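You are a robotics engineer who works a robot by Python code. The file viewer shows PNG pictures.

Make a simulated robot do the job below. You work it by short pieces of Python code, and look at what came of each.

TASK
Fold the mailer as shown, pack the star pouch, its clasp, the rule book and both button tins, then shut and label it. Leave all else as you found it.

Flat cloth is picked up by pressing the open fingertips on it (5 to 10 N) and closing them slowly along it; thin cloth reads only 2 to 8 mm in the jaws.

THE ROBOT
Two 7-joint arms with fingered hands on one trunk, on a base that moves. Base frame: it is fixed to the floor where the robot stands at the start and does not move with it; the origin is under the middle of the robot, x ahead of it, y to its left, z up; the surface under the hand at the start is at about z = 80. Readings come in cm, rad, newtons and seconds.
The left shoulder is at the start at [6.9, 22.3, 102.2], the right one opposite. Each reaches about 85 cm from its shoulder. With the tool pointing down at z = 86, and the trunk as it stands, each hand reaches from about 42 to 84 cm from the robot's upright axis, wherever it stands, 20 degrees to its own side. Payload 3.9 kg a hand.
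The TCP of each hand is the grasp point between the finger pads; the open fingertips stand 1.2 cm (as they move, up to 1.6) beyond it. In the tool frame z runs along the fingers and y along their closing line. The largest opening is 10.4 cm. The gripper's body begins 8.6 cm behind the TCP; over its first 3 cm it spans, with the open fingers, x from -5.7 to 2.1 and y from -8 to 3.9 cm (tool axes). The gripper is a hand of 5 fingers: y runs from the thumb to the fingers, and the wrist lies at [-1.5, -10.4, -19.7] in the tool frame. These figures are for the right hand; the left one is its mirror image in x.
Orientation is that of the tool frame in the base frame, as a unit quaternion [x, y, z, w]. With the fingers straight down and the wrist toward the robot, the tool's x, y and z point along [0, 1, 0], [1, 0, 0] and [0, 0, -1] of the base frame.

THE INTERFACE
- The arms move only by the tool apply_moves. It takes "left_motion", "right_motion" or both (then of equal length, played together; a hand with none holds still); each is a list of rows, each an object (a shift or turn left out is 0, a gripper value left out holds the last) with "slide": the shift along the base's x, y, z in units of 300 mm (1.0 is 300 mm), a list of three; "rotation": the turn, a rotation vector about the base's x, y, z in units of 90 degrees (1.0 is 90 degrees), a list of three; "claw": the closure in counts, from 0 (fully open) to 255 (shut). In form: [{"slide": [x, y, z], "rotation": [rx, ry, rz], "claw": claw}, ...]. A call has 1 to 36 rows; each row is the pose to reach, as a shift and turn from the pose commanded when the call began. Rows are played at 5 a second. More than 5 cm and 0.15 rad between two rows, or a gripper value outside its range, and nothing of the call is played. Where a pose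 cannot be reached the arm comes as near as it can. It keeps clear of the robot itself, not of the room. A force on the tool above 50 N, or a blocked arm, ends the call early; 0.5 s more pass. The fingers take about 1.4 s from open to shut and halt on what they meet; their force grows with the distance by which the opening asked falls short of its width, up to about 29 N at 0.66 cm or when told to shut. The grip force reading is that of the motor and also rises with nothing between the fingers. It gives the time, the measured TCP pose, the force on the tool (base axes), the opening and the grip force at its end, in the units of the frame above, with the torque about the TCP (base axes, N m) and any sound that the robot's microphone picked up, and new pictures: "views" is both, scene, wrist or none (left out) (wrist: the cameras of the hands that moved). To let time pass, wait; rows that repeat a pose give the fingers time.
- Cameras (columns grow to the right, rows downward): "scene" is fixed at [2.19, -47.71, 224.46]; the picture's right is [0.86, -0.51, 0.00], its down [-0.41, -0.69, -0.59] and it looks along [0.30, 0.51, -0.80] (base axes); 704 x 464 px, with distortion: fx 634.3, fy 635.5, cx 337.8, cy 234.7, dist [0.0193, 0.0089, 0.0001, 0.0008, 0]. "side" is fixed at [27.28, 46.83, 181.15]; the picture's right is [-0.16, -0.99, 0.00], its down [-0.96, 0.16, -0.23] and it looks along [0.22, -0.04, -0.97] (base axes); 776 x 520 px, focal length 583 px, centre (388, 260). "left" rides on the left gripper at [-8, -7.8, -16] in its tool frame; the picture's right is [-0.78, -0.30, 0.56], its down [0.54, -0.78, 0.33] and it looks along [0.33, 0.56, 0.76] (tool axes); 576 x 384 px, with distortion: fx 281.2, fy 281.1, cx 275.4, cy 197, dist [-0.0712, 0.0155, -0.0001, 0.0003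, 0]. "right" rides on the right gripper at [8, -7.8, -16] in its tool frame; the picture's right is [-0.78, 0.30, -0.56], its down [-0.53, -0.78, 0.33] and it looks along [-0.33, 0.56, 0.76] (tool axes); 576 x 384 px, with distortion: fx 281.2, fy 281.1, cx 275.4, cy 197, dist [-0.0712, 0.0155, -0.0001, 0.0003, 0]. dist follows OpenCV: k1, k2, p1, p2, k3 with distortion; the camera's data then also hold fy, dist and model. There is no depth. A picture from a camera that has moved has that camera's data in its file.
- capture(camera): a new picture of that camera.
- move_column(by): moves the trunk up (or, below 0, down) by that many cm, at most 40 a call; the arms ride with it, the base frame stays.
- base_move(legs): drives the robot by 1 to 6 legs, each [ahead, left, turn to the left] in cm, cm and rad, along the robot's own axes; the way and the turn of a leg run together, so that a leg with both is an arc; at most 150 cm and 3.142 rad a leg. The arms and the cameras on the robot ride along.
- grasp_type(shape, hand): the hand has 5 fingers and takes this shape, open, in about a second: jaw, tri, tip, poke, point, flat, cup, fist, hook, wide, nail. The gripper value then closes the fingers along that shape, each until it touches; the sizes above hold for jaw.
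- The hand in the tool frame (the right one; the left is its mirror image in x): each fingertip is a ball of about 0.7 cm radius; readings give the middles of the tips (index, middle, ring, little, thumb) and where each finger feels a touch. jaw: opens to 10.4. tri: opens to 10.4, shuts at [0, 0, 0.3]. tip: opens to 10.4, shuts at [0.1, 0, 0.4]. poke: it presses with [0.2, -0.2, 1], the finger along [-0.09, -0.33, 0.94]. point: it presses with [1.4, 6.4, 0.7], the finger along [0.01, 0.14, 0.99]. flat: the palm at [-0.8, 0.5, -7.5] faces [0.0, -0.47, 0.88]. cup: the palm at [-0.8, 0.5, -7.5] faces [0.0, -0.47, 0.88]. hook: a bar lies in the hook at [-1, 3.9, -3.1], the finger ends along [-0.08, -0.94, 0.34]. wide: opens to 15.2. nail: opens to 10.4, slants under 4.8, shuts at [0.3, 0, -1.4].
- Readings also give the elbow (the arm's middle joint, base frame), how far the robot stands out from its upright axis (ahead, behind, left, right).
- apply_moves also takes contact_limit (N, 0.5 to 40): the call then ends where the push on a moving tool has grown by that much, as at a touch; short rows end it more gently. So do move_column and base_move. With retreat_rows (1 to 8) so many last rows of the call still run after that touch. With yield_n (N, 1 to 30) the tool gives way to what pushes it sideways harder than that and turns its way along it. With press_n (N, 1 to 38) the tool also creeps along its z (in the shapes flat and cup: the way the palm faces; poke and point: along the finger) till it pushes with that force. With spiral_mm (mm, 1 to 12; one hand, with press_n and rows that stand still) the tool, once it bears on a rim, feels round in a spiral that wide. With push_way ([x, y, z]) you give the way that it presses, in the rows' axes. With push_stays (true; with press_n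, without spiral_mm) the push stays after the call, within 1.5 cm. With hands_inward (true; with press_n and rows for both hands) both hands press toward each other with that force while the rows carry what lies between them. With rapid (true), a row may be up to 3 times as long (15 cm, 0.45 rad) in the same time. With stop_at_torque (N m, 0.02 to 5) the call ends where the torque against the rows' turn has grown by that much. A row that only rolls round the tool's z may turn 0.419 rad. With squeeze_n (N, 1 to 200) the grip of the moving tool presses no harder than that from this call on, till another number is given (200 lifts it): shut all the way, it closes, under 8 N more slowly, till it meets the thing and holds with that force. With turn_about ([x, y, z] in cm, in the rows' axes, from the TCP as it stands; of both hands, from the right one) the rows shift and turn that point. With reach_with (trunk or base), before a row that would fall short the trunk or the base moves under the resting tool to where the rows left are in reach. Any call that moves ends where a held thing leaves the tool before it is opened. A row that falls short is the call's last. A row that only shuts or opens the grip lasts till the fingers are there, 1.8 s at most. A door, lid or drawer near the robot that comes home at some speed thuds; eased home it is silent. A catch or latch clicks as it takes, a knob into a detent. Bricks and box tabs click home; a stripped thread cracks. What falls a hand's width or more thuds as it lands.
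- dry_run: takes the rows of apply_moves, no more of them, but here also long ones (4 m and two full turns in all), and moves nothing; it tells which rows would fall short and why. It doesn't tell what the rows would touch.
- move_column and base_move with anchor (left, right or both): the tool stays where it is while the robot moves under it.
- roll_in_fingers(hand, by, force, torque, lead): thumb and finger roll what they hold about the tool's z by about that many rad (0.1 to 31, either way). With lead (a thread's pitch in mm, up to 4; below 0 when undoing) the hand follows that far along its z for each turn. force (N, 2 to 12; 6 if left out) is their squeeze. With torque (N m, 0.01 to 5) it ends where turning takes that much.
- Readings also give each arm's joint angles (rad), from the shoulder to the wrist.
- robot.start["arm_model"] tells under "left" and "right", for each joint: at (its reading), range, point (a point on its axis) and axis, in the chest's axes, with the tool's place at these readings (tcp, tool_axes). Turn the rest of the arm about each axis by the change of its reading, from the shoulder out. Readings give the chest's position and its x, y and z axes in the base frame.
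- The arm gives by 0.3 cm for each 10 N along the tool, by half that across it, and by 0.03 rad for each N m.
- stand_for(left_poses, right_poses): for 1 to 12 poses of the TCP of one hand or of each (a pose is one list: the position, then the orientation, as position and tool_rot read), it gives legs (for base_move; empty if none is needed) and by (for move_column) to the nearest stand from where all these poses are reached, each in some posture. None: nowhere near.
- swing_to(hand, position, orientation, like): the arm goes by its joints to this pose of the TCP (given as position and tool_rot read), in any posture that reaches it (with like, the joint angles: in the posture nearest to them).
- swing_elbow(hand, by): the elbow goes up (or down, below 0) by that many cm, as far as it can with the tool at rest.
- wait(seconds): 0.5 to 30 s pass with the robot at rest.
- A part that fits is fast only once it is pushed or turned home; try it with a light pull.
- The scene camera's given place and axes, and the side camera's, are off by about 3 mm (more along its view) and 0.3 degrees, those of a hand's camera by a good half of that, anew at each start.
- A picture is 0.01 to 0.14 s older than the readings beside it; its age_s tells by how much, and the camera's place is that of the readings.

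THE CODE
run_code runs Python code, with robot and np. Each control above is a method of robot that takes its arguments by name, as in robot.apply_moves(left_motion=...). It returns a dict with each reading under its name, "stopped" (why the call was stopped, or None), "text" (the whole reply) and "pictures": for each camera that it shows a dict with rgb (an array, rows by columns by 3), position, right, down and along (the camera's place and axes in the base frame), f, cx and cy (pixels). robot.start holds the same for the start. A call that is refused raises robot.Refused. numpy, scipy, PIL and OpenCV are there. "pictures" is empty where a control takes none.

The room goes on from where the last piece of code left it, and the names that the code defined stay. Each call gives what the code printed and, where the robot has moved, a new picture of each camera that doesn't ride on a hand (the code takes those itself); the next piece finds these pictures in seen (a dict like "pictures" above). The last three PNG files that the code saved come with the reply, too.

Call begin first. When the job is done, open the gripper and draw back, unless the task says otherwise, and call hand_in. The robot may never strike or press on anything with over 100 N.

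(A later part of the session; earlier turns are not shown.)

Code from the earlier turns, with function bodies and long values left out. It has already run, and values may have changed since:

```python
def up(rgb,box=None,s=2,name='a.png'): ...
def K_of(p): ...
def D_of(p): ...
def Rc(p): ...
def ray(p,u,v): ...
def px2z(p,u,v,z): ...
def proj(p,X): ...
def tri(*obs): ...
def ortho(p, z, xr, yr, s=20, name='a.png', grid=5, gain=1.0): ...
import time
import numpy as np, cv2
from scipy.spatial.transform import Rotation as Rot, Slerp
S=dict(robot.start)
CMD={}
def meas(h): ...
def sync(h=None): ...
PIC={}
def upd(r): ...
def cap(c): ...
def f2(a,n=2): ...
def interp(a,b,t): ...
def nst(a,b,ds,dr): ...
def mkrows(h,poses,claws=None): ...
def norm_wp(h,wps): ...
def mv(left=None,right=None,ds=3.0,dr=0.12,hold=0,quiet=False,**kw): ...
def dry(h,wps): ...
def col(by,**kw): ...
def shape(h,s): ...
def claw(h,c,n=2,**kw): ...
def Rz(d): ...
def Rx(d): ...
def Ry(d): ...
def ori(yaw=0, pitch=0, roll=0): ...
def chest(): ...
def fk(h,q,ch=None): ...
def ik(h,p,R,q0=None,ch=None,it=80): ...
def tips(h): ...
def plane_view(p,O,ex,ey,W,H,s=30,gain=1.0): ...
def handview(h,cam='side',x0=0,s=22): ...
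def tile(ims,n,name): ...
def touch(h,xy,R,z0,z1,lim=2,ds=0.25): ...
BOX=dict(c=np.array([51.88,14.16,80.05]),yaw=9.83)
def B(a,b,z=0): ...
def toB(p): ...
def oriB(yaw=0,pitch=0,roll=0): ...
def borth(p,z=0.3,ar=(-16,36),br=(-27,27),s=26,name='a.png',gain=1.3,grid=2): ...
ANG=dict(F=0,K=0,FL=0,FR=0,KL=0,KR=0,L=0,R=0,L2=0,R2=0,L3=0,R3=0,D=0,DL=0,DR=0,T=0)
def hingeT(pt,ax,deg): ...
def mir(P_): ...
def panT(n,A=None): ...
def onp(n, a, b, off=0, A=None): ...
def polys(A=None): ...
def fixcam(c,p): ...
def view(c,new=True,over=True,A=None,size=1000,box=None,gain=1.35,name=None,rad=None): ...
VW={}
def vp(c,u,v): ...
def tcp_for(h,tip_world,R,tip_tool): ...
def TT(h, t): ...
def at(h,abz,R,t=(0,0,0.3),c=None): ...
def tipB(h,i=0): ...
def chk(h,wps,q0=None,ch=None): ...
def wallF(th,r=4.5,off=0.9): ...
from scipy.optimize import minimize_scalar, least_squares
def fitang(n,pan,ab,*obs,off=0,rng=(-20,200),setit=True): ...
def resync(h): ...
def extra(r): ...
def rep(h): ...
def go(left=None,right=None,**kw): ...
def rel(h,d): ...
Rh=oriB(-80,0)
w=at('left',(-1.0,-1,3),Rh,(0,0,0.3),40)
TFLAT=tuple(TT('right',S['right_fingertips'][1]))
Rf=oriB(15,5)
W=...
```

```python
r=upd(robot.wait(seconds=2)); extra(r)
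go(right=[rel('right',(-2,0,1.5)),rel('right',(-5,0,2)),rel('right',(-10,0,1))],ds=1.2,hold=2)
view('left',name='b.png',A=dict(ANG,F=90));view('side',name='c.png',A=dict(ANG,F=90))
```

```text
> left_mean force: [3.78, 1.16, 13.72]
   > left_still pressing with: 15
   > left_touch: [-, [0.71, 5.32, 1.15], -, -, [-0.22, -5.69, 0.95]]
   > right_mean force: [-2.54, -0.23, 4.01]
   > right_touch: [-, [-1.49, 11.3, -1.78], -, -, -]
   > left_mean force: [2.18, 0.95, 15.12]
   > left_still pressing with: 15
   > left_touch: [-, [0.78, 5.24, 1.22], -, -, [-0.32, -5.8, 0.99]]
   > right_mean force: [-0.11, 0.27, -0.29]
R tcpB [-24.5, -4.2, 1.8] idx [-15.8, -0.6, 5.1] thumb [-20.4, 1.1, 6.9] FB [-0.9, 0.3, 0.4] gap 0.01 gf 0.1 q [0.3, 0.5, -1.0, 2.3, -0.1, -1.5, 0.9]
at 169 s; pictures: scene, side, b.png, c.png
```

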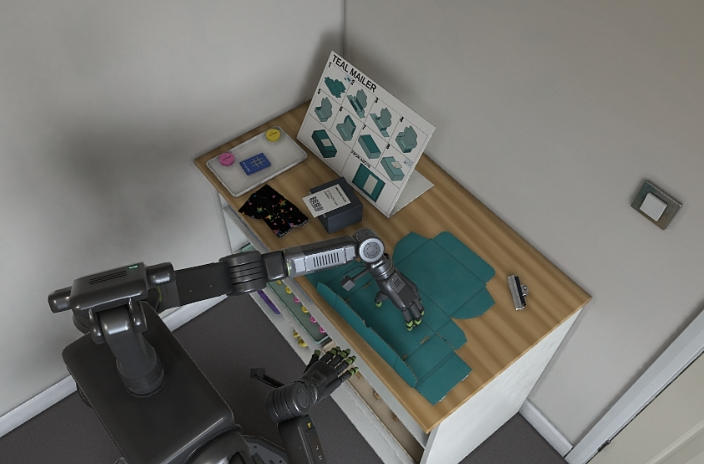

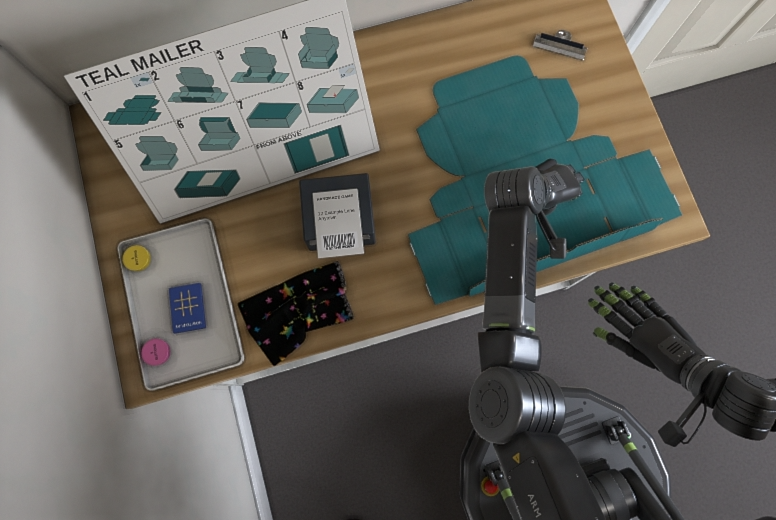

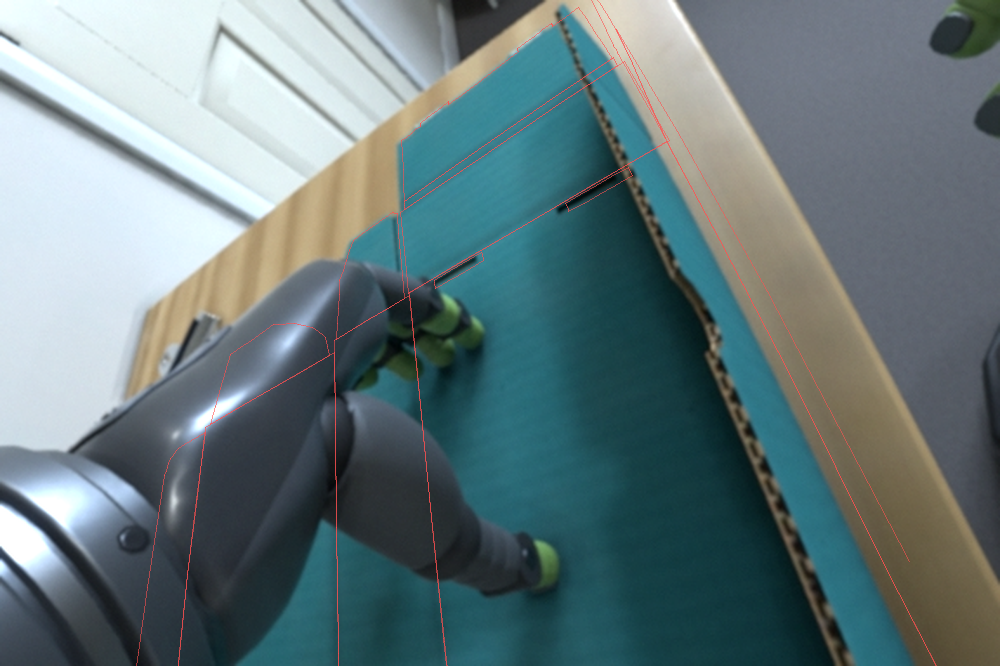

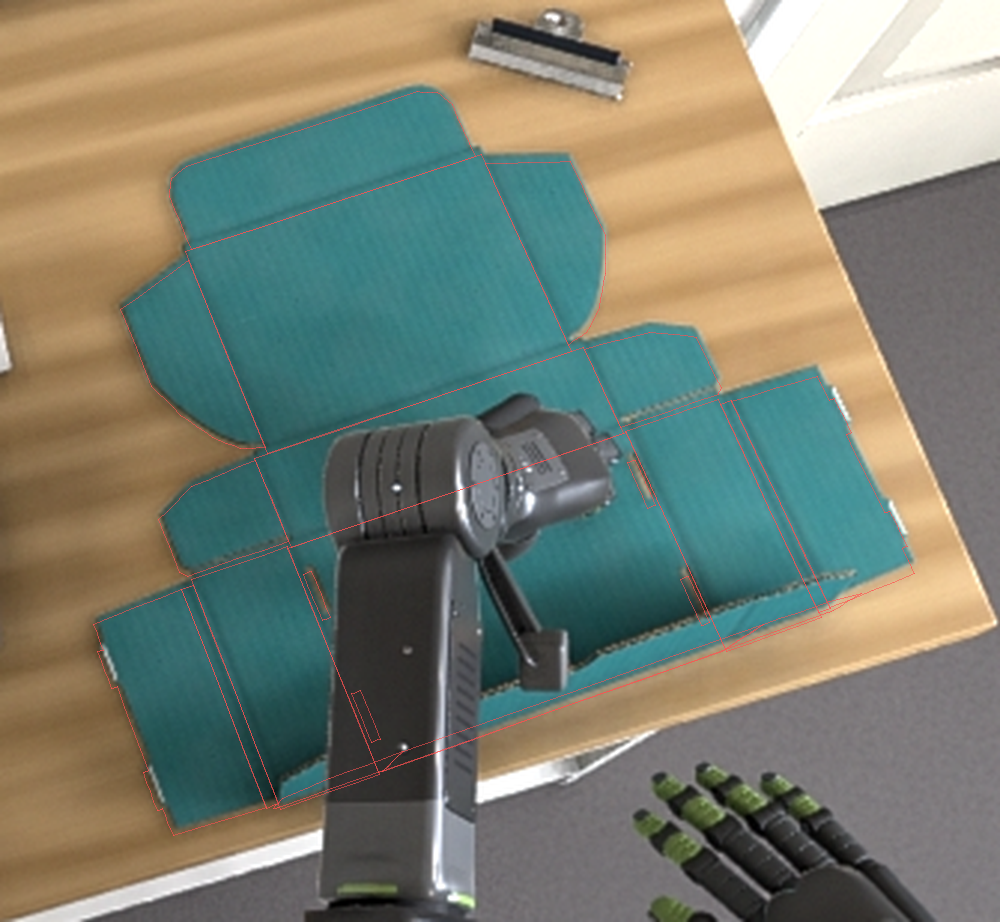

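```python
BOX['yaw']=10.8; BOX['c']=B(0.25,0.0,0)
fitang('F','F',(-13.4,1.0),vp('left',710,352))
print(S['chest position'],S['robot x, y, heading'],S['trunk travel left (down, up)'], toB(S['chest position']))
def chest_at(fwd=0,colz=118.6,side=0,dh=0):
    x,y,hd=S['robot x, y, heading']; Rh=Rot.from_euler('z',hd)
    o=np.array([x,y,0])+Rh.apply([fwd,side,0]); Rh=Rot.from_euler('z',hd+dh)
    t=(colz-103)/15.6
    return o+Rh.apply([3.44+(-1.8-3.44)*t,0.1,colz]),(Rh*Ry(12+(1.9-12)*t)).as_matrix()
TIDX=(-1.22,9.54,-2.41)
def lidK(th,r=14,off=1.0):
    t=np.radians(th); return (7.35+r*np.cos(t)+off*np.sin(t),0.2+r*np.sin(t)-off*np.cos(t))
for fwd,cz in [(8,110),(12,110),(12,104),(12,118)]:
    ch=chest_at(fwd,cz); print('fwd',fwd,'cz',cz)
    Rl=oriB(85,15)
    chk('right',[at('right',(21,-18,1.2),Rl,TIDX),at('right',(21,-12,1.2),Rl,TIDX),at('right',(8,-12,14),Rl,TIDX),at('right',(-3,-12,10),Rl,TIDX)],ch=ch)
    chk('left',[at('left',(-6.5,2.5,4),oriB(0,0)),at('left',(-6.5,2.5,13),oriB(0,0))],ch=ch)
```

```text
F = 103.0 miss 0.21
[-5.47, 4.68, 118.76] [-3.45, 5.13, 0.171] [-30.2, 8.9] [-58.46098121   1.38510981  38.71      ]
fwd 8 cz 110
r [21.5, -26.7, -3.6] err 6.8 0.06 q [1.44, 0.3, -0.88, 0.06, 1.82, -1.54, -1.87] elb [45.0, -18.0, 102.0] wr [15.0, -39.0, 15.0]
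r [21.5, -20.7, -3.6] err 5.5 0.05 q [1.43, 0.22, -0.89, 0.06, 1.83, -1.48, -1.82] elb [45.0, -15.0, 102.0] wr [16.0, -34.0, 14.0]
r [8.5, -20.7, 9.2] err 5.5 0.13 q [1.6, 0.27, -0.92, 0.06, 1.85, -1.78, -1.69] elb [46.0, -17.0, 107.0] wr [17.0, -38.0, 24.0]
r [-2.5, -20.7, 5.2] err 12.2 0.28 q [1.47, 0.32, -0.96, 0.06, 1.93, -1.89, -1.79] elb [45.0, -18.0, 103.0] wr [15.0, -41.0, 17.0]
l [-6.5, 2.5, 4.3] err 0.0 0.0 q [1.05, 0.31, -1.14, 2.17, 0.41, -1.98, 1.31] elb [29.0, 42.0, 91.0] wr [-17.0, 4.0, 24.0]
l [-6.5, 2.5, 13.3] err 0.0 0.0 q [1.47, 0.35, -1.23, 2.18, 0.85, -1.98, 1.55] elb [34.0, 44.0, 103.0] wr [-17.0, 4.0, 33.0]
fwd 12 cz 110
r [21.5, -26.7, -3.6] err 3.6 0.03 q [1.42, 0.32, -0.89, 0.06, 1.84, -1.57, -1.88] elb [49.0, -18.0, 102.0] wr [18.0, -41.0, 14.0]
r [21.5, -20.7, -3.6] err 2.3 0.02 q [1.42, 0.23, -0.9, 0.06, 1.85, -1.5, -1.83] elb [49.0, -15.0, 102.0] wr [19.0, -35.0, 13.0]
r [8.5, -20.7, 9.2] err 8.1 0.19 q [1.59, 0.29, -0.95, 0.06, 1.88, -1.84, -1.69] elb [50.0, -16.0, 107.0] wr [20.0, -39.0, 24.0]
r [-2.5, -20.7, 5.2] err 14.8 0.34 q [1.44, 0.34, -1.0, 0.06, 1.97, -1.95, -1.81] elb [49.0, -18.0, 103.0] wr [18.0, -42.0, 15.0]
l [-6.5, 2.5, 4.3] err 0.0 0.0 q [0.3, -0.31, -0.62, 2.28, -0.56, -1.98, 0.26] elb [18.0, 20.0, 79.0] wr [-17.0, 4.0, 24.0]
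l [-6.5, 2.5, 13.3] err 4.0 0.13 q [0.36, -0.37, -0.62, 2.36, -0.63, -1.98, 0.17] elb [20.0, 19.0, 81.0] wr [-18.0, 5.0, 28.0]
fwd 12 cz 104
r [21.5, -26.7, -3.6] err 0.6 0.01 q [1.59, 0.32, -0.83, 0.06, 1.76, -1.65, -1.84] elb [51.0, -17.0, 99.0] wr [21.0, -41.0, 14.0]
r [21.5, -20.7, -3.6] err 0.6 0.01 q [1.57, 0.24, -0.83, 0.06, 1.77, -1.59, -1.76] elb [51.0, -15.0, 98.0] wr [22.0, -36.0, 13.0]
r [8.5, -20.7, 9.2] err 9.6 0.22 q [1.77, 0.29, -0.88, 0.06, 1.8, -1.95, -1.6] elb [52.0, -16.0, 105.0] wr [23.0, -39.0, 25.0]
r [-2.5, -20.7, 5.2] err 18.5 0.39 q [1.67, 0.35, -1.89, 0.06, 2.83, -1.98, -1.69] elb [51.0, -18.0, 99.0] wr [21.0, -42.0, 17.0]
l [-6.5, 2.5, 4.3] err 0.0 0.0 q [1.64, 0.34, -1.43, 2.35, 0.93, -1.96, 1.85] elb [41.0, 44.0, 100.0] wr [-17.0, 4.0, 24.0]
l [-6.5, 2.5, 13.3] err 0.0 0.0 q [1.88, 0.33, -1.28, 2.3, 1.24, -1.98, 1.84] elb [41.0, 44.0, 107.0] wr [-17.0, 4.0, 33.0]
fwd 12 cz 118
r [21.5, -26.7, -3.6] err 7.9 0.06 q [1.22, 0.29, -0.98, 0.06, 1.96, -1.45, -1.97] elb [45.0, -17.0, 107.0] wr [14.0, -39.0, 16.0]
r [21.5, -20.7, -3.6] err 6.7 0.05 q [1.21, 0.21, -0.99, 0.06, 1.97, -1.39, -1.92] elb [45.0, -15.0, 106.0] wr [15.0, -34.0, 15.0]
r [8.5, -20.7, 9.2] err 5.5 0.13 q [1.36, 0.28, -1.03, 0.06, 1.99, -1.69, -1.81] elb [46.0, -16.0, 111.0] wr [17.0, -38.0, 23.0]
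r [-2.5, -20.7, 5.2] err 11.3 0.27 q [1.2, 0.33, -1.07, 0.06, 2.07, -1.78, -1.94] elb [45.0, -18.0, 106.0] wr [13.0, -41.0, 15.0]
l [-6.5, 2.5, 4.3] err 0.0 0.0 q [0.39, 0.15, -0.86, 2.12, -0.14, -1.82, 0.85] elb [19.0, 35.0, 88.0] wr [-17.0, 4.0, 24.0]
l [-6.5, 2.5, 13.3] err 0.0 0.0 q [0.28, -0.34, -0.55, 2.21, -0.54, -1.96, 0.23] elb [17.0, 19.0, 89.0] wr [-17.0, 4.0, 33.0]
at 169 s; pictures: none, as the robot has not moved
```

```python
lib4=r'''
def ik2(h,p,R,q0=None,ch=None):
    best=None
    for s in [q0,[0.6,0.6,-0.6,1.6,0.5,-1.3,0.5],[0.2,1.0,0.0,1.6,0.8,-1.1,0.2],[1.0,0.3,-0.8,1.2,1.0,-1.2,-0.8]]:
        q,e,a=ik(h,p,R,s,ch,it=60)
        if best is None or e+20*a<best[1]+20*best[2]: best=(q,e,a)
        if e<0.1 and a<0.01: break
    return best
def chk(h,wps,q0=None,ch=None):
    q=q0
    for w in (wps if isinstance(wps,list) else [wps]):
        q,e,a=ik2(h,w[0],w[1],q,ch)
        pts=fk(h,q,ch)[2]
        print(h[0],f2(toB(w[0]),1),'err',round(e,1),round(a,2),'q',f2(q,1),'elb',f2(pts[3],0),'wr',f2(toB(pts[5]),0))
    return q
def hold(h,ab,R,c=None,n=12,z0=2.5,t=(0,0,0.3),stay=True):
    go(**{h:at(h,(ab[0],ab[1],z0),R,t,c)},quiet=True,hold=2 if c is not None else 0)
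    go(**{h:rel(h,(0,0,-z0))},ds=0.3,contact_limit=2.5,quiet=True)
    r=mv(**{h:[(None,None)]*(4 if n<8 else 6)},press_n=n,push_stays=stay)
    return r
def fitbox(obs,A=None,setit=True):
    # obs: list of (panel,(a,b),viewpoint); solves the box's place and yaw
    c0=BOX['c'].copy();y0=BOX['yaw']
    def res(x):
        out=[]
        for pan,ab,o in obs:
            X=c0+[x[0],x[1],0]+Rz(y0+x[2]).apply(onp(pan,ab[0],ab[1],0.1,A)); oo,d=ray(*o); out+=list(np.cross(X-oo,d))
        return out
    s=least_squares(res,[0,0,0]); print('box shift',f2(s.x),'rms',round(float(np.sqrt(np.mean(s.fun**2))),2))
    if setit: BOX['c']=c0+[s.x[0],s.x[1],0]; BOX['yaw']=y0+s.x[2]
def slide(h,dxy,dyaw,n=4,ds=1.0,dr=0.06):
    # slides the pressed box: shift (base axes) and turn about the box centre
    p0,R0=CMD[h]; c0=BOX['c'].copy(); d=np.array([dxy[0],dxy[1],0.])
    k=max(2,int(np.ceil(max(np.linalg.norm(d)/ds,abs(np.radians(dyaw))/dr))))
    W=[(c0+d*t+Rz(dyaw*t).apply(p0-c0),Rz(dyaw*t)*R0) for t in np.linspace(0,1,k+1)[1:]]
    r=mv(**{h:W},ds=4,dr=0.14,press_n=n,hold=1)
    BOX['c']=c0+d; BOX['yaw']+=dyaw
    return r
'''
open('lib4.py','w').write(lib4); exec(lib4)
go(right=[at('right',(-17,-20,10),oriB(20,10),TFLAT),at('right',(-15,-42,12),oriB(20,15),TFLAT)],ds=4)
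go(left=rel('left',(0,0,3)),ds=1.5,quiet=True)
go(left=at('left',(1.5,1,4),oriB(-20,0),c=110),quiet=True)
hold('left',(1.5,0),oriB(-5,0),n=4,stay=False)
print([tipB('left',i) for i in range(5)])
slide('left',Rz(BOX['yaw']).apply([-3.5,-4.5,0])[:2],0)
view('side',name='a.png'); view('left',name='b.png')
```

```text
> left_still pressing with: 15
   > left_touch: [-, [0.77, 5.18, 1.23], -, -, [-0.27, -5.68, 1.03]]
   > right hand out of reach, approached as far as the arm can: row 4 (row 4: joint 4 at its end (1 is at the shoulder); short by 3.8 cm and 0.017 rad)
  !! right off by 29.11 0.127
R tcpB [-25.6, -15.4, 4.5] idx [-17.3, -11.4, 8.2] thumb [-22.1, -10.0, 9.9] FB [0.7, -1.1, 0.9] gap 0.01 gf 0.0 q [0.2, 1.0, -0.8, 2.5, 0.2, -1.2, 0.9]
  !! left off by 1.29 0.019
   > left_touch: [-, [0.64, 3.56, 1.16], -, -, -]
   > stopped in row 8 (left hand): the force on the tool changed by as much as was asked; the commanded pose now lies on the row's line, as far along as the tool got
   > left_mean force: [0.06, -0.22, 3.01]
   > left_touch: [-, [0.88, 3.63, 1.17], -, -, [-0.41, -4.19, 1.25]]
   > right_mean force: [-0.16, -0.21, -0.29]
L tcpB [1.6, 0.1, 1.4] idx [5.2, -0.8, 1.0] thumb [-2.2, 0.4, 1.1] FB [0.2, -0.5, 4.9] gap 5.91 gf 0.1 q [0.8, 0.0, -0.8, 1.3, 0.1, -1.3, 0.7]
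[[5.16, -0.84, 1.0], [5.24, 0.87, 0.99], [5.52, 2.6, 1.4], [5.47, 4.03, 2.51], [-2.22, 0.38, 1.14]]
   > left_touch: [-, [0.76, 3.49, 1.26], -, -, [-0.24, -5.36, -4.79]]
L tcpB [-2.0, -4.3, 1.4] idx [1.6, -5.3, 1.0] thumb [-5.8, -4.1, 1.1] FB [1.5, 0.6, 3.0] gap 5.83 gf 0.1 q [0.7, -0.1, -0.8, 1.3, 0.0, -1.4, 0.8]
at 179 s; pictures: scene, side, a.png, b.png
```

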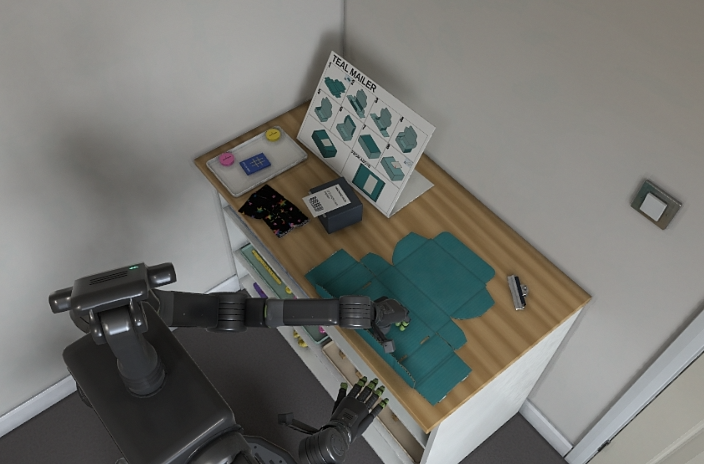

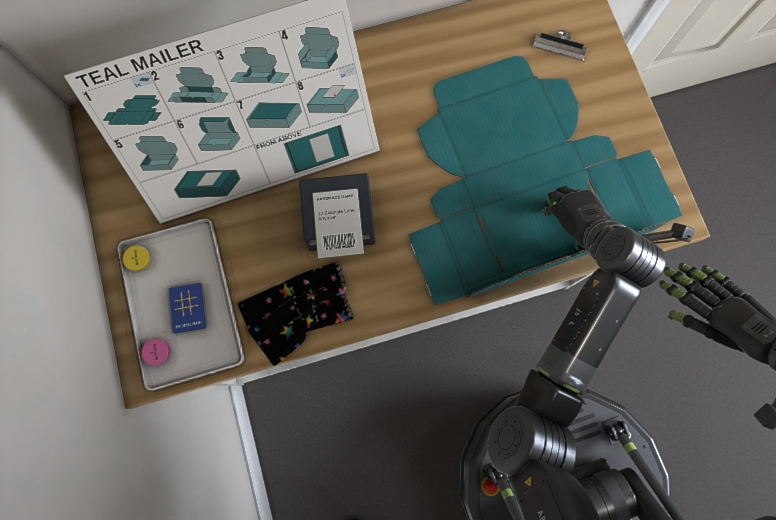

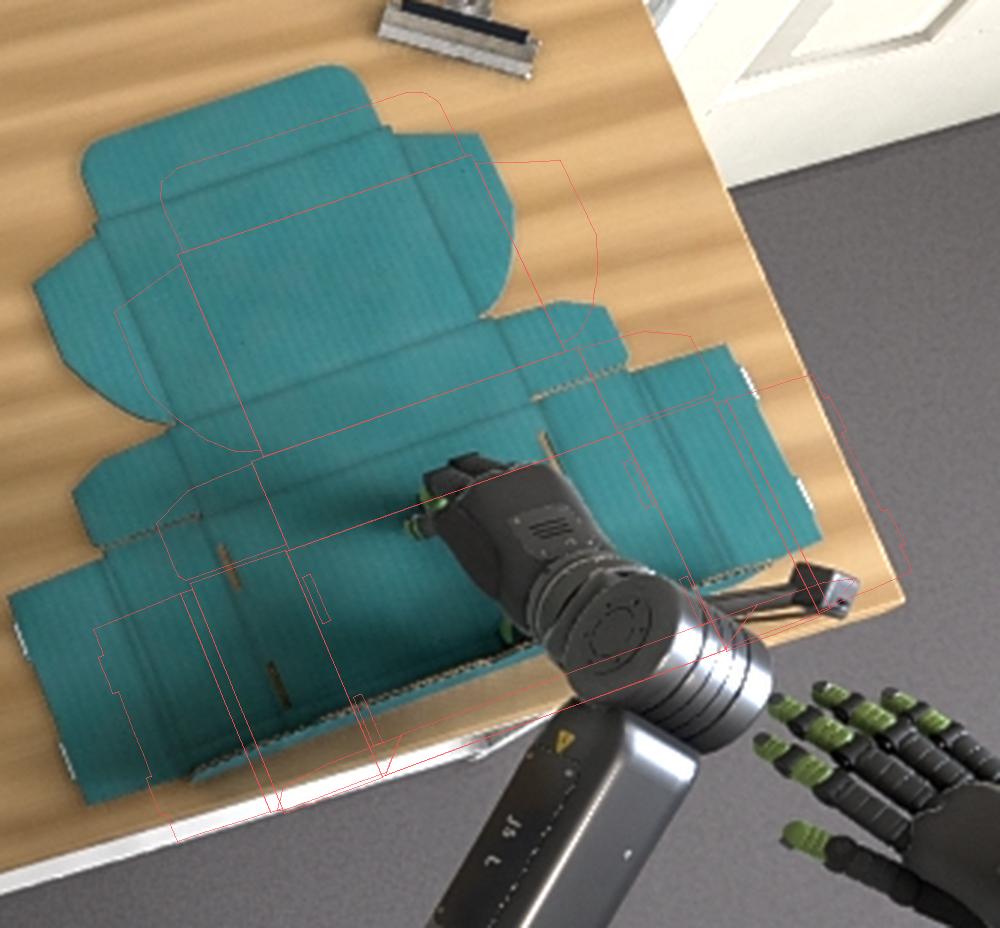

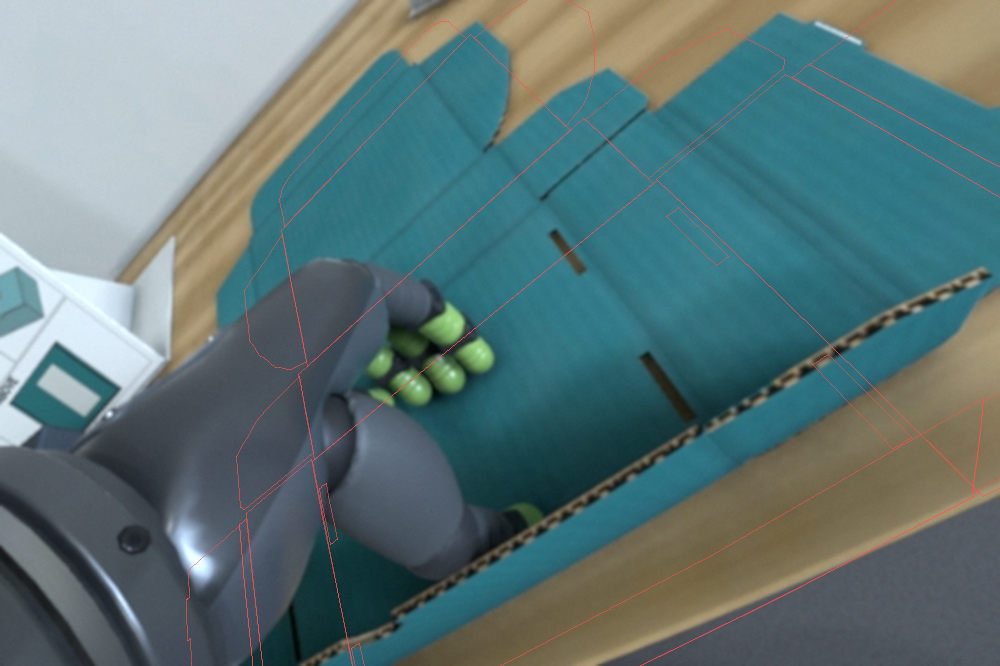

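```python
BOX['c']=BOX['c']-Rz(BOX['yaw']).apply([-3.5,-4.5,0])
go(left=[rel('left',(1.5,0,1.5)),rel('left',(1.5,0,9))],ds=2,quiet=True)
go(right=[at('right',(-8,-25,8),oriB(25,10),TFLAT),at('right',(-8,-45,10),oriB(20,15),TFLAT)],ds=4)
Rp=oriB(0,0)
go(left=[at('left',(-7,-1.5,10),Rp,c=150)],hold=2)
view('left',name='a.png',A=dict(ANG,F=100))
go(left=[at('left',(-6.8,-1.5,3.2),Rp,c=150)],ds=1.5)
view('left',name='b.png',A=dict(ANG,F=100))
mv(left=[(None,None,c) for c in (190,220,240,255,255)],squeeze_n=25)
print(S['left_fingertips'])
view('left',name='c.png',A=dict(ANG,F=95))
```

```text
R tcpB [-17.6, -47.4, 5.4] idx [-9.9, -43.3, 10.2] thumb [-14.8, -42.1, 11.3] FB [0.3, 0.1, 0.4] gap 0.01 gf 0.0 q [0.9, 1.7, -1.4, 1.7, 2.8, -0.2, -1.4]
   > left_mean force: [-0.64, 0.37, -0.15]
   > right_mean force: [-0.08, 0.02, 0.2]
L tcpB [-7.0, -1.7, 10.1] idx [-4.0, -2.3, 9.6] thumb [-9.9, -1.7, 9.8] FB [0.3, 0.3, 0.4] gap 4.37 gf 0.1 q [0.8, 0.1, -0.9, 1.7, 0.1, -1.7, 0.9]
L tcpB [-6.7, -1.6, 3.3] idx [-3.7, -2.2, 2.9] thumb [-9.6, -1.6, 3.0] FB [0.1, 0.7, -0.2] gap 4.37 gf 0.0 q [0.7, 0.1, -0.9, 1.6, 0.1, -1.6, 1.0]
   > left_mean force: [0.1, 0.19, 0.54]
   > left_touch: [[-0.55, 0.49, 0.26], [1.09, 0.47, 0.34], [2.63, 0.43, 0.02], [4.32, 0.57, -1.3], [-0.08, 0.17, 0.01]]
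   > right_mean force: [0.18, -0.13, 0.0]
L tcpB [-6.7, -1.7, 3.4] idx [-5.8, -2.3, 3.1] thumb [-6.9, -1.7, 3.4] FB [0.5, -1.0, 1.2] gap 0.81 gf 25.2 q [0.7, 0.1, -0.9, 1.6, 0.1, -1.6, 1.0]
[[-0.59, 0.91, 0.22], [1.09, 0.95, 0.29], [2.73, 1.0, 0.08], [4.26, 1.07, -1.22], [-0.02, -0.2, -0.02]]
at 189 s; pictures: scene, side, a.png, b.png, c.png
```

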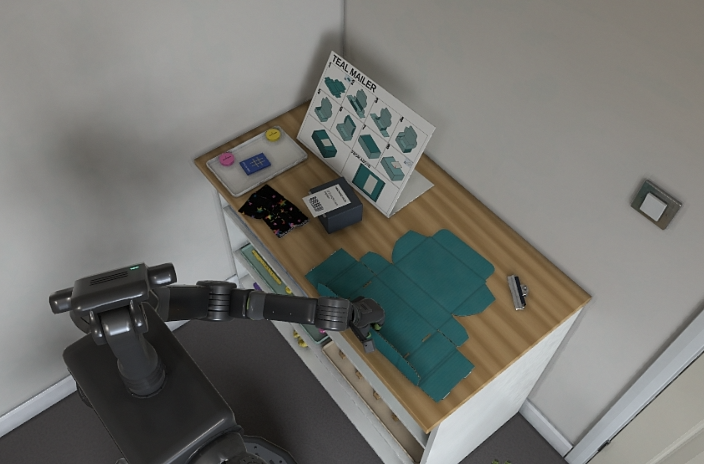

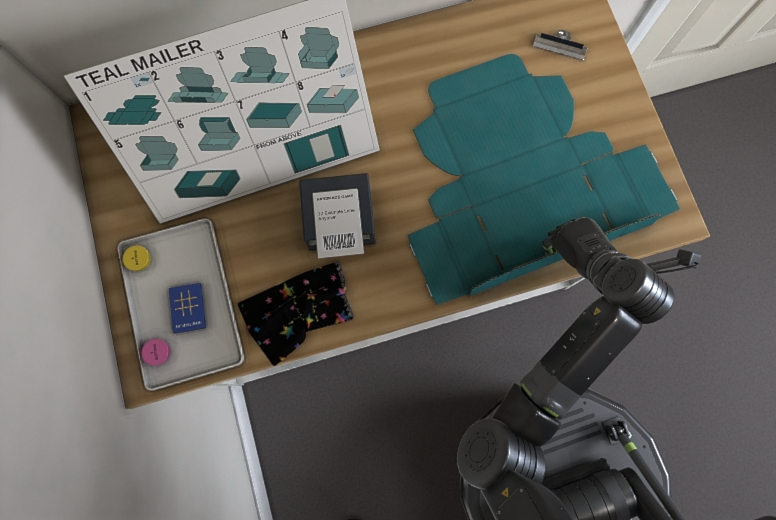

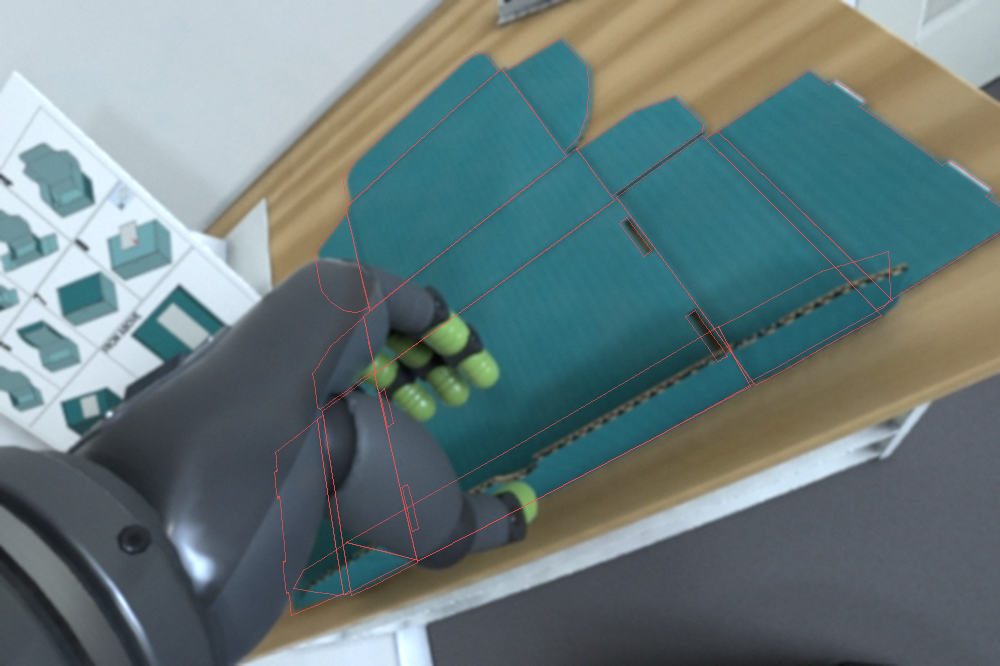

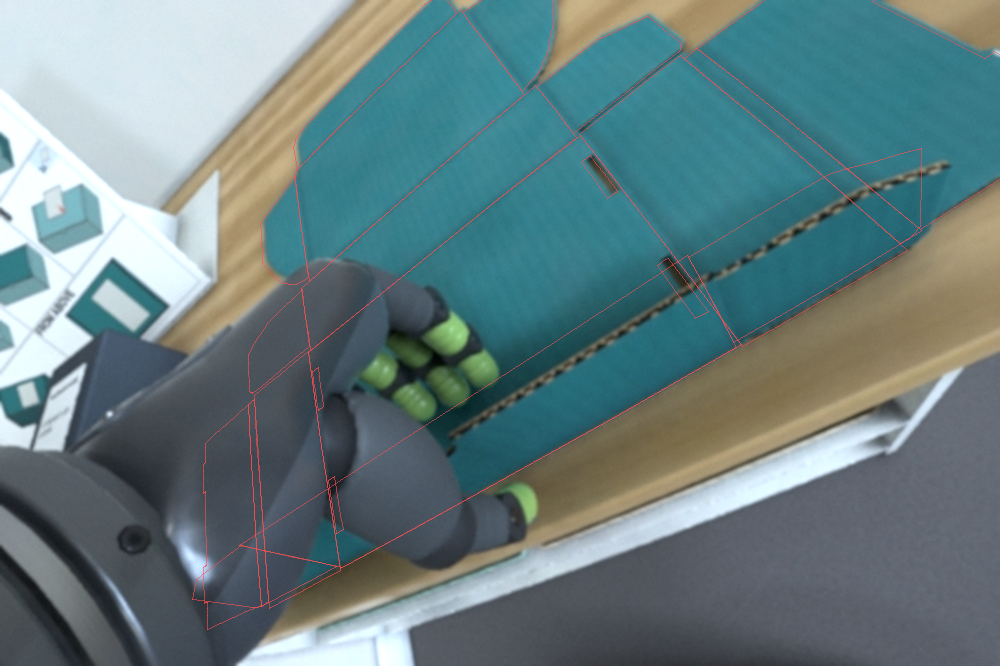

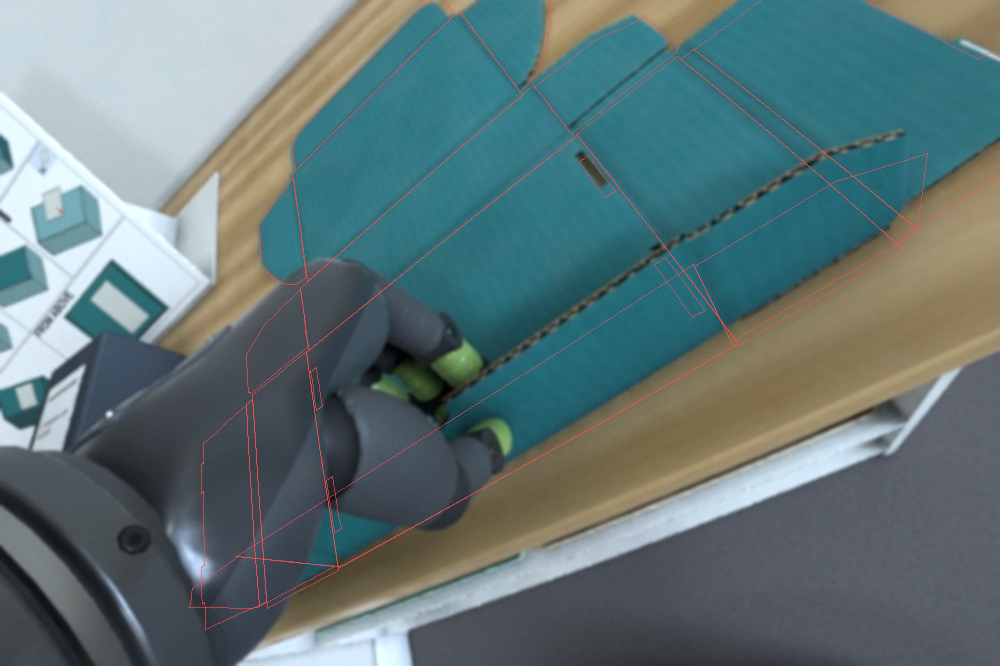

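```python
BOX['yaw']+=1.2; BOX['c']=B(0.5,0.1,0)
def carry(h,dxy,dyaw,dz=0,ds=1.2,dr=0.07,**kw):
    p0,R0=CMD[h]; c0=BOX['c'].copy(); d=np.array([dxy[0],dxy[1],0.])
    k=max(2,int(np.ceil(max(np.linalg.norm(d)/ds,abs(np.radians(dyaw))/dr))))
    W=[(c0+d*t+Rz(dyaw*t).apply(p0-c0)+[0,0,dz*t],Rz(dyaw*t)*R0) for t in np.linspace(0,1,k+1)[1:]]
    r=mv(**{h:W},ds=4,dr=0.14,**kw)
    BOX['c']=c0+d; BOX['yaw']+=dyaw
    return r
ANG['F']=95
carry('left',Rz(BOX['yaw']).apply([-4.3,-4.5,0])[:2],0,dz=0.4)
carry('left',(0,0),-18)
view('side',name='a.png')
```

```text
> left_touch: [[-0.86, 0.61, 0.29], [0.97, 0.33, 0.35], [2.74, 0.14, -0.15], -, [-0.19, 0.16, 0.13]]
L tcpB [-11.6, -6.1, 3.5] idx [-10.6, -6.9, 3.1] thumb [-11.8, -6.5, 3.5] FB [-0.4, 0.4, 0.0] gap 0.47 gf 24.9 q [0.7, -0.0, -1.0, 1.6, 0.0, -1.7, 1.0]
   > left_touch: [[-0.07, 0.75, 0.3], [0.79, 0.37, 0.23], -, -, [-0.03, 0.3, 0.12]]
L tcpB [-7.5, 0.8, 3.8] idx [-6.6, 0.4, 3.5] thumb [-7.7, 0.8, 3.8] FB [-0.3, 0.6, -0.6] gap 0.53 gf 24.8 q [0.7, 0.2, -1.0, 1.8, 0.2, -1.5, 0.8]
at 193 s; pictures: scene, side, a.png
```

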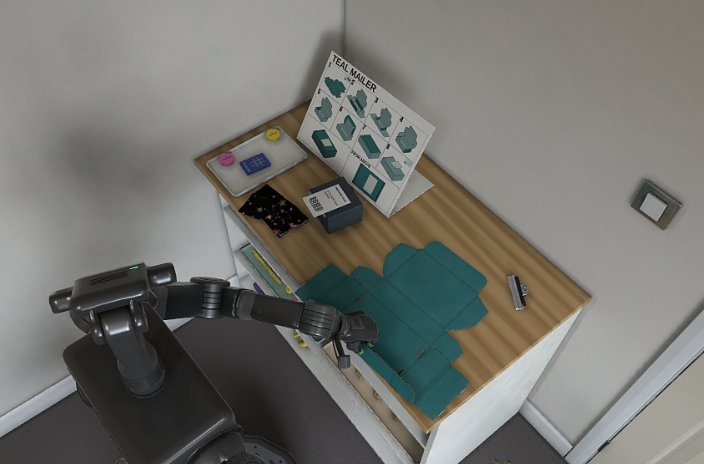

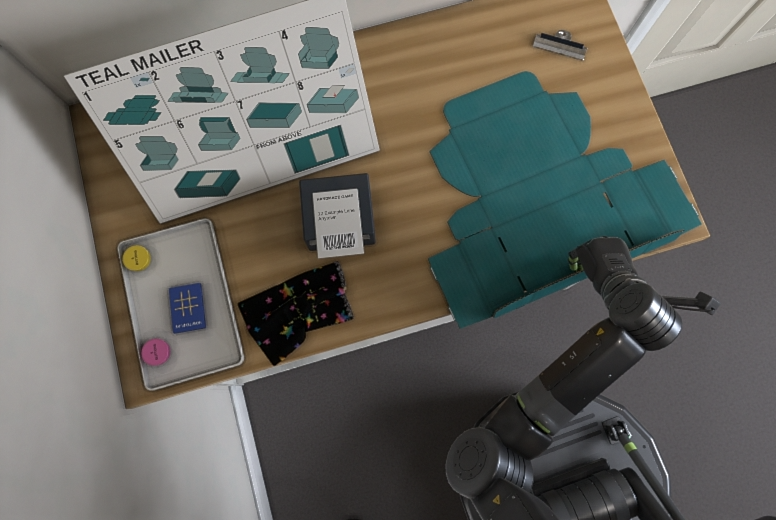

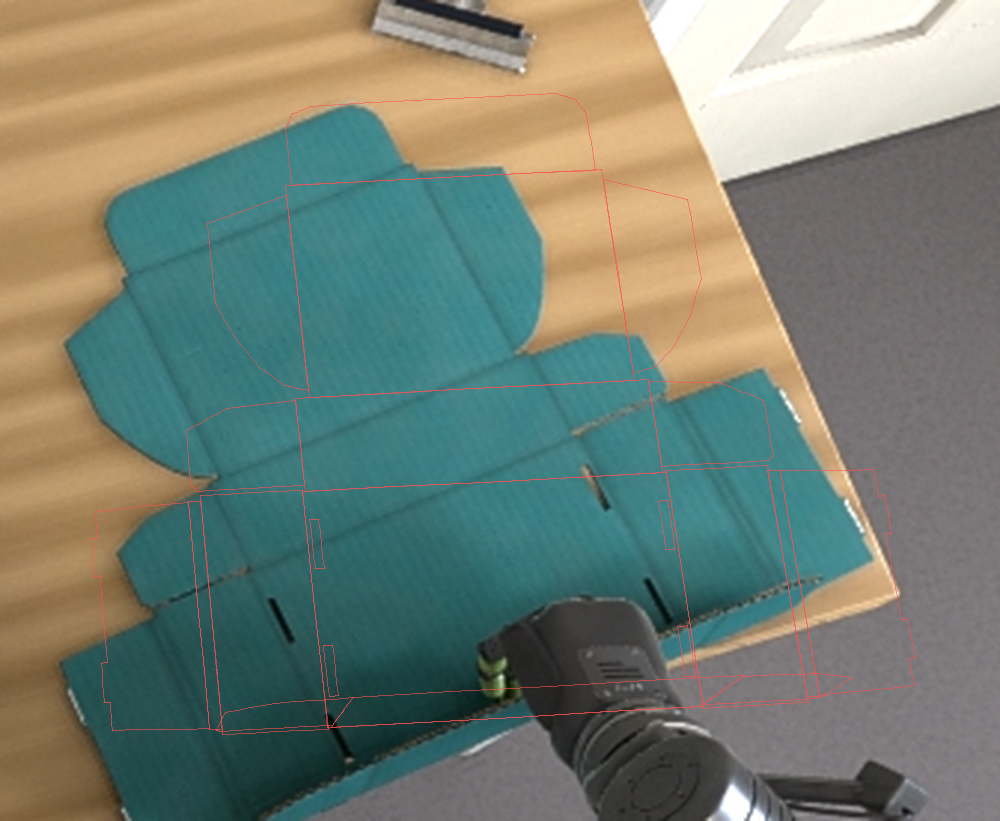

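```python
p0,R0=CMD['left']
mv(left=[(p0-[0,0,0.3],Rz(15)*R0)],dr=0.08,quiet=True)
mv(left=[(None,None,c) for c in (230,200,170,150)],quiet=True)
go(left=[(CMD['left'][0]+[0,0,8],None),([48,42,100],ori(0,5))],ds=3.5)
BOX['yaw']=14.5
view('side',name='a.png',over=False)
print(VW['side'][0],VW['side'][1])
```

```text
L tcpB [-4.6, 32.8, 20.1] idx [-1.7, 32.6, 20.0] thumb [-7.4, 32.7, 19.5] FB [0.1, 0.6, -0.6] gap 4.05 gf 0.1 q [0.9, 0.8, -0.6, 1.7, 0.9, -1.4, 0.3]
(408, 36, 740, 354) 3.0120481927710845
at 200 s; pictures: scene, side, a.png
```

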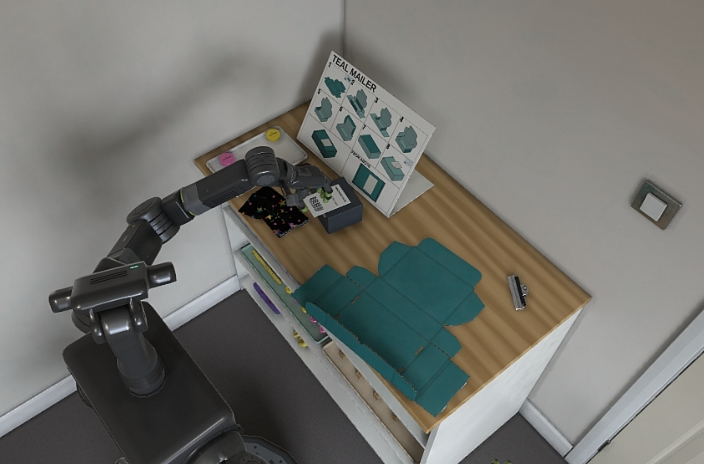

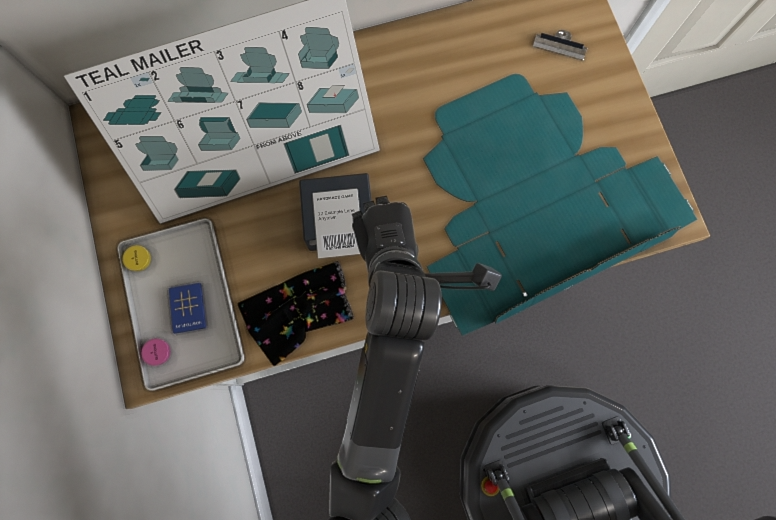

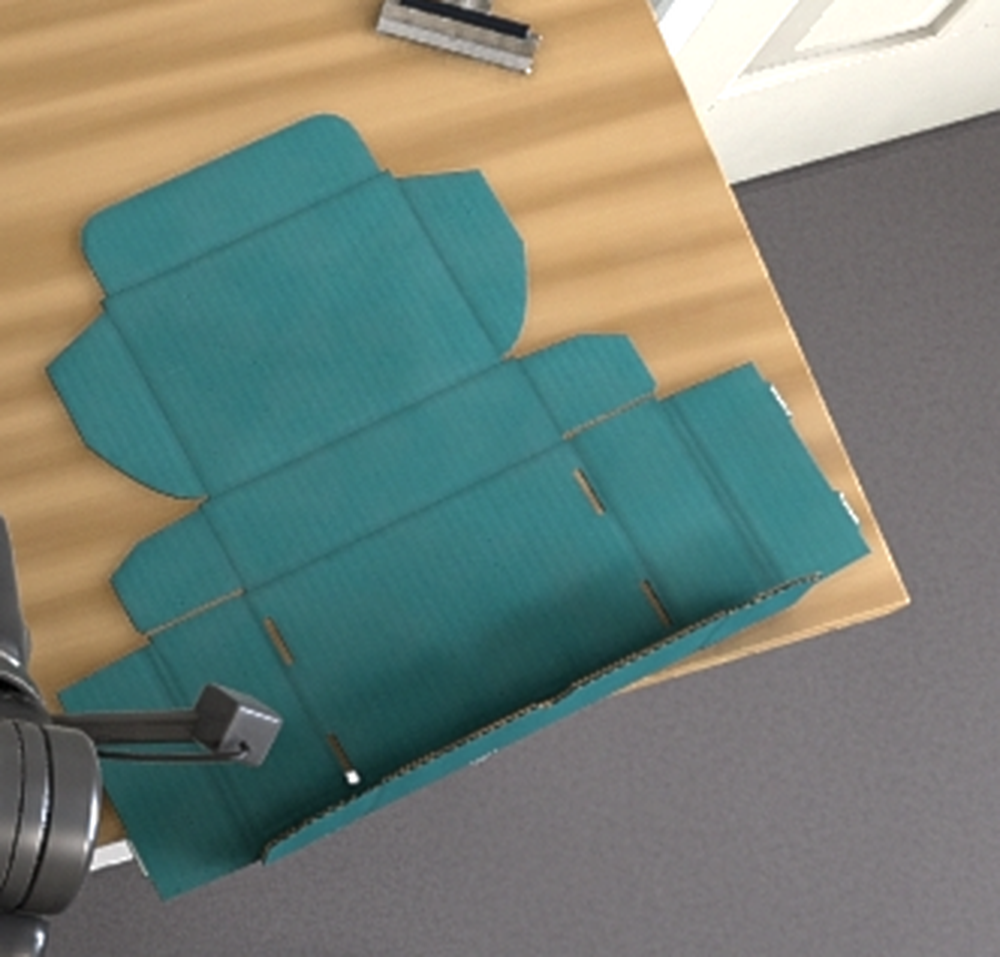

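```python
lib5=r'''
from scipy.optimize import minimize
def masks(p):
    f=p['rgb'].astype(float)+1; r,g,b=f[...,0],f[...,1],f[...,2]
    teal=np.clip((np.minimum(g,b)/r-1.15)/0.5,0,1)*(g>22)*(np.abs(np.log(g/b))<0.3)
    wood=np.clip((r/b-1.15)/0.3,0,1)*(r>g)
    return teal,wood
def silfit(cams=('side',),keys=(),pose=True,new=True,verbose=True):
    data=[]
    for c in cams:
        p=fixcam(c,cap(c) if new else PIC[c]); t,w=masks(p)
        H,W_=t.shape; uv=np.nan_to_num(proj(p,np.vstack(list(polys().values())))); lo=np.clip(uv.min(0)-25,0,[W_-2,H-2]).astype(int); hi=np.clip(uv.max(0)+25,2,[W_,H]).astype(int)
        sc=3 if c in('side','scene') else 1
        t=cv2.resize(t[lo[1]:hi[1],lo[0]:hi[0]].astype(np.float32),None,fx=sc,fy=sc); w=cv2.resize(w[lo[1]:hi[1],lo[0]:hi[0]].astype(np.float32),None,fx=sc,fy=sc)
        data.append((p,lo,sc,t,np.maximum(w,0.15*(1-t)*(t<0.05))))
    c0=BOX['c'].copy();y0=BOX['yaw'];A0=dict(ANG)
    def setx(x):
        i=0
        if pose: BOX['c']=c0+[x[0],x[1],0];BOX['yaw']=y0+2*x[2];i=3
        for k in keys: ANG[k]=A0[k]+8*x[i];i+=1
    def cost(x):
        setx(x); PL=[Q for n,Q in polys().items() if not n.startswith('s')]; e=0
        for p,lo,sc,t,w in data:
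            m=np.zeros(t.shape,np.uint8)
            for Q in PL:
                uv=proj(p,Q)
                if np.isfinite(uv).all(): cv2.fillPoly(m,[np.round(((uv+0.5-lo)*sc-0.5)*16).clip(-1e5,1e5).astype(np.int32)],255,cv2.LINE_AA,4)
            m=m/255.; e+=((1-m)*t).sum()+(m*w).sum()
        return e
    n=(3 if pose else 0)+len(keys); x=np.zeros(n)
    for st in (1.5,0.4):
        s=minimize(cost,x,method='Nelder-Mead',options=dict(initial_simplex=np.vstack([x,x+st*np.eye(n)]),xatol=0.02,fatol=3,maxfev=90*n)); x=s.x
    setx(x)
    for k in keys: ANG[k]=round(float(ANG[k]),1)
    if verbose: print('fit c',f2(BOX['c']),'yaw',round(BOX['yaw'],1),{k:ANG[k] for k in keys},'moved',f2(BOX['c']-c0),round(BOX['yaw']-y0,1))
def swing(h,p,R,like=None):
    kw=dict(hand=h,position=np.array(p,float).tolist(),orientation=R.as_quat().tolist())
    if like is not None: kw['like']=[float(v) for v in like]
    r=upd(robot.swing_to(**kw)); extra(r); sync(h); rep(h); return r
def elbow(h,by):
    r=upd(robot.swing_elbow(hand=h,by=by)); extra(r); rep(h); return r
'''
open('lib5.py','w').write(lib5); exec(lib5)
t0=time.time(); silfit(('side',),('F',),new=False); print(time.time()-t0)
view('side',new=False,name='a.png')
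shape('right','jaw')
p=np.array([48,-22,102.]);R=ori(15,5)
q,e,a=ik(h:='right',p,R,[0.95,0.7,-0.74,2.0,0.6,-1.6,0.8]); print(q,e,a)
swing('right',p,R,q)
Wp=[at('right',(-7,-6,3.3),oriB(0,0))]
c0=BOX['c'];p0,R0,_=Wp[0]
for d in (-20,-40,-55): Wp.append((c0+Rz(d).apply(p0-c0),Rz(d)*R0))
chk('right',Wp)
```

```text
fit c [48.6, 11.62, 80.05] yaw 16.7 {'F': 97.6} moved [-0.81, 2.44, 0.0] 2.2
3.163059949874878
[ 0.67309623  1.24002847 -0.41214882  2.06254043  1.07557267 -1.28583701
  0.53755355] 0.0004854747518624723 1.5128244882209984e-05
R tcpB [-10.2, -32.0, 22.0] idx [-4.2, -31.6, 22.2] thumb [-16.0, -31.9, 21.3] FB [0.7, 0.3, 0.9] gap 9.67 gf 0.1 q [0.7, 1.3, -0.4, 2.1, 1.1, -1.3, 0.5]
r [-7.0, -6.0, 3.6] err 0.0 0.0 q [0.7, 0.5, -1.0, 1.9, 0.3, -1.5, 0.9] elb [23.0, -28.0, 96.0] wr [-17.0, -8.0, 23.0]
r [-8.6, -3.2, 3.6] err 0.0 0.0 q [0.6, 0.3, -1.0, 1.9, 0.1, -1.8, 1.2] elb [23.0, -22.0, 94.0] wr [-19.0, -1.0, 23.0]
r [-9.2, -0.1, 3.6] err 0.0 0.0 q [0.5, 0.0, -0.9, 1.8, -0.2, -2.0, 1.3] elb [19.0, -14.0, 91.0] wr [-18.0, 5.0, 23.0]
r [-8.9, 2.3, 3.6] err 0.0 0.0 q [0.4, -0.3, -0.7, 1.6, -0.7, -2.0, 1.3] elb [13.0, -5.0, 90.0] wr [-16.0, 10.0, 23.0]
at 205 s; pictures: scene, side, a.png
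```

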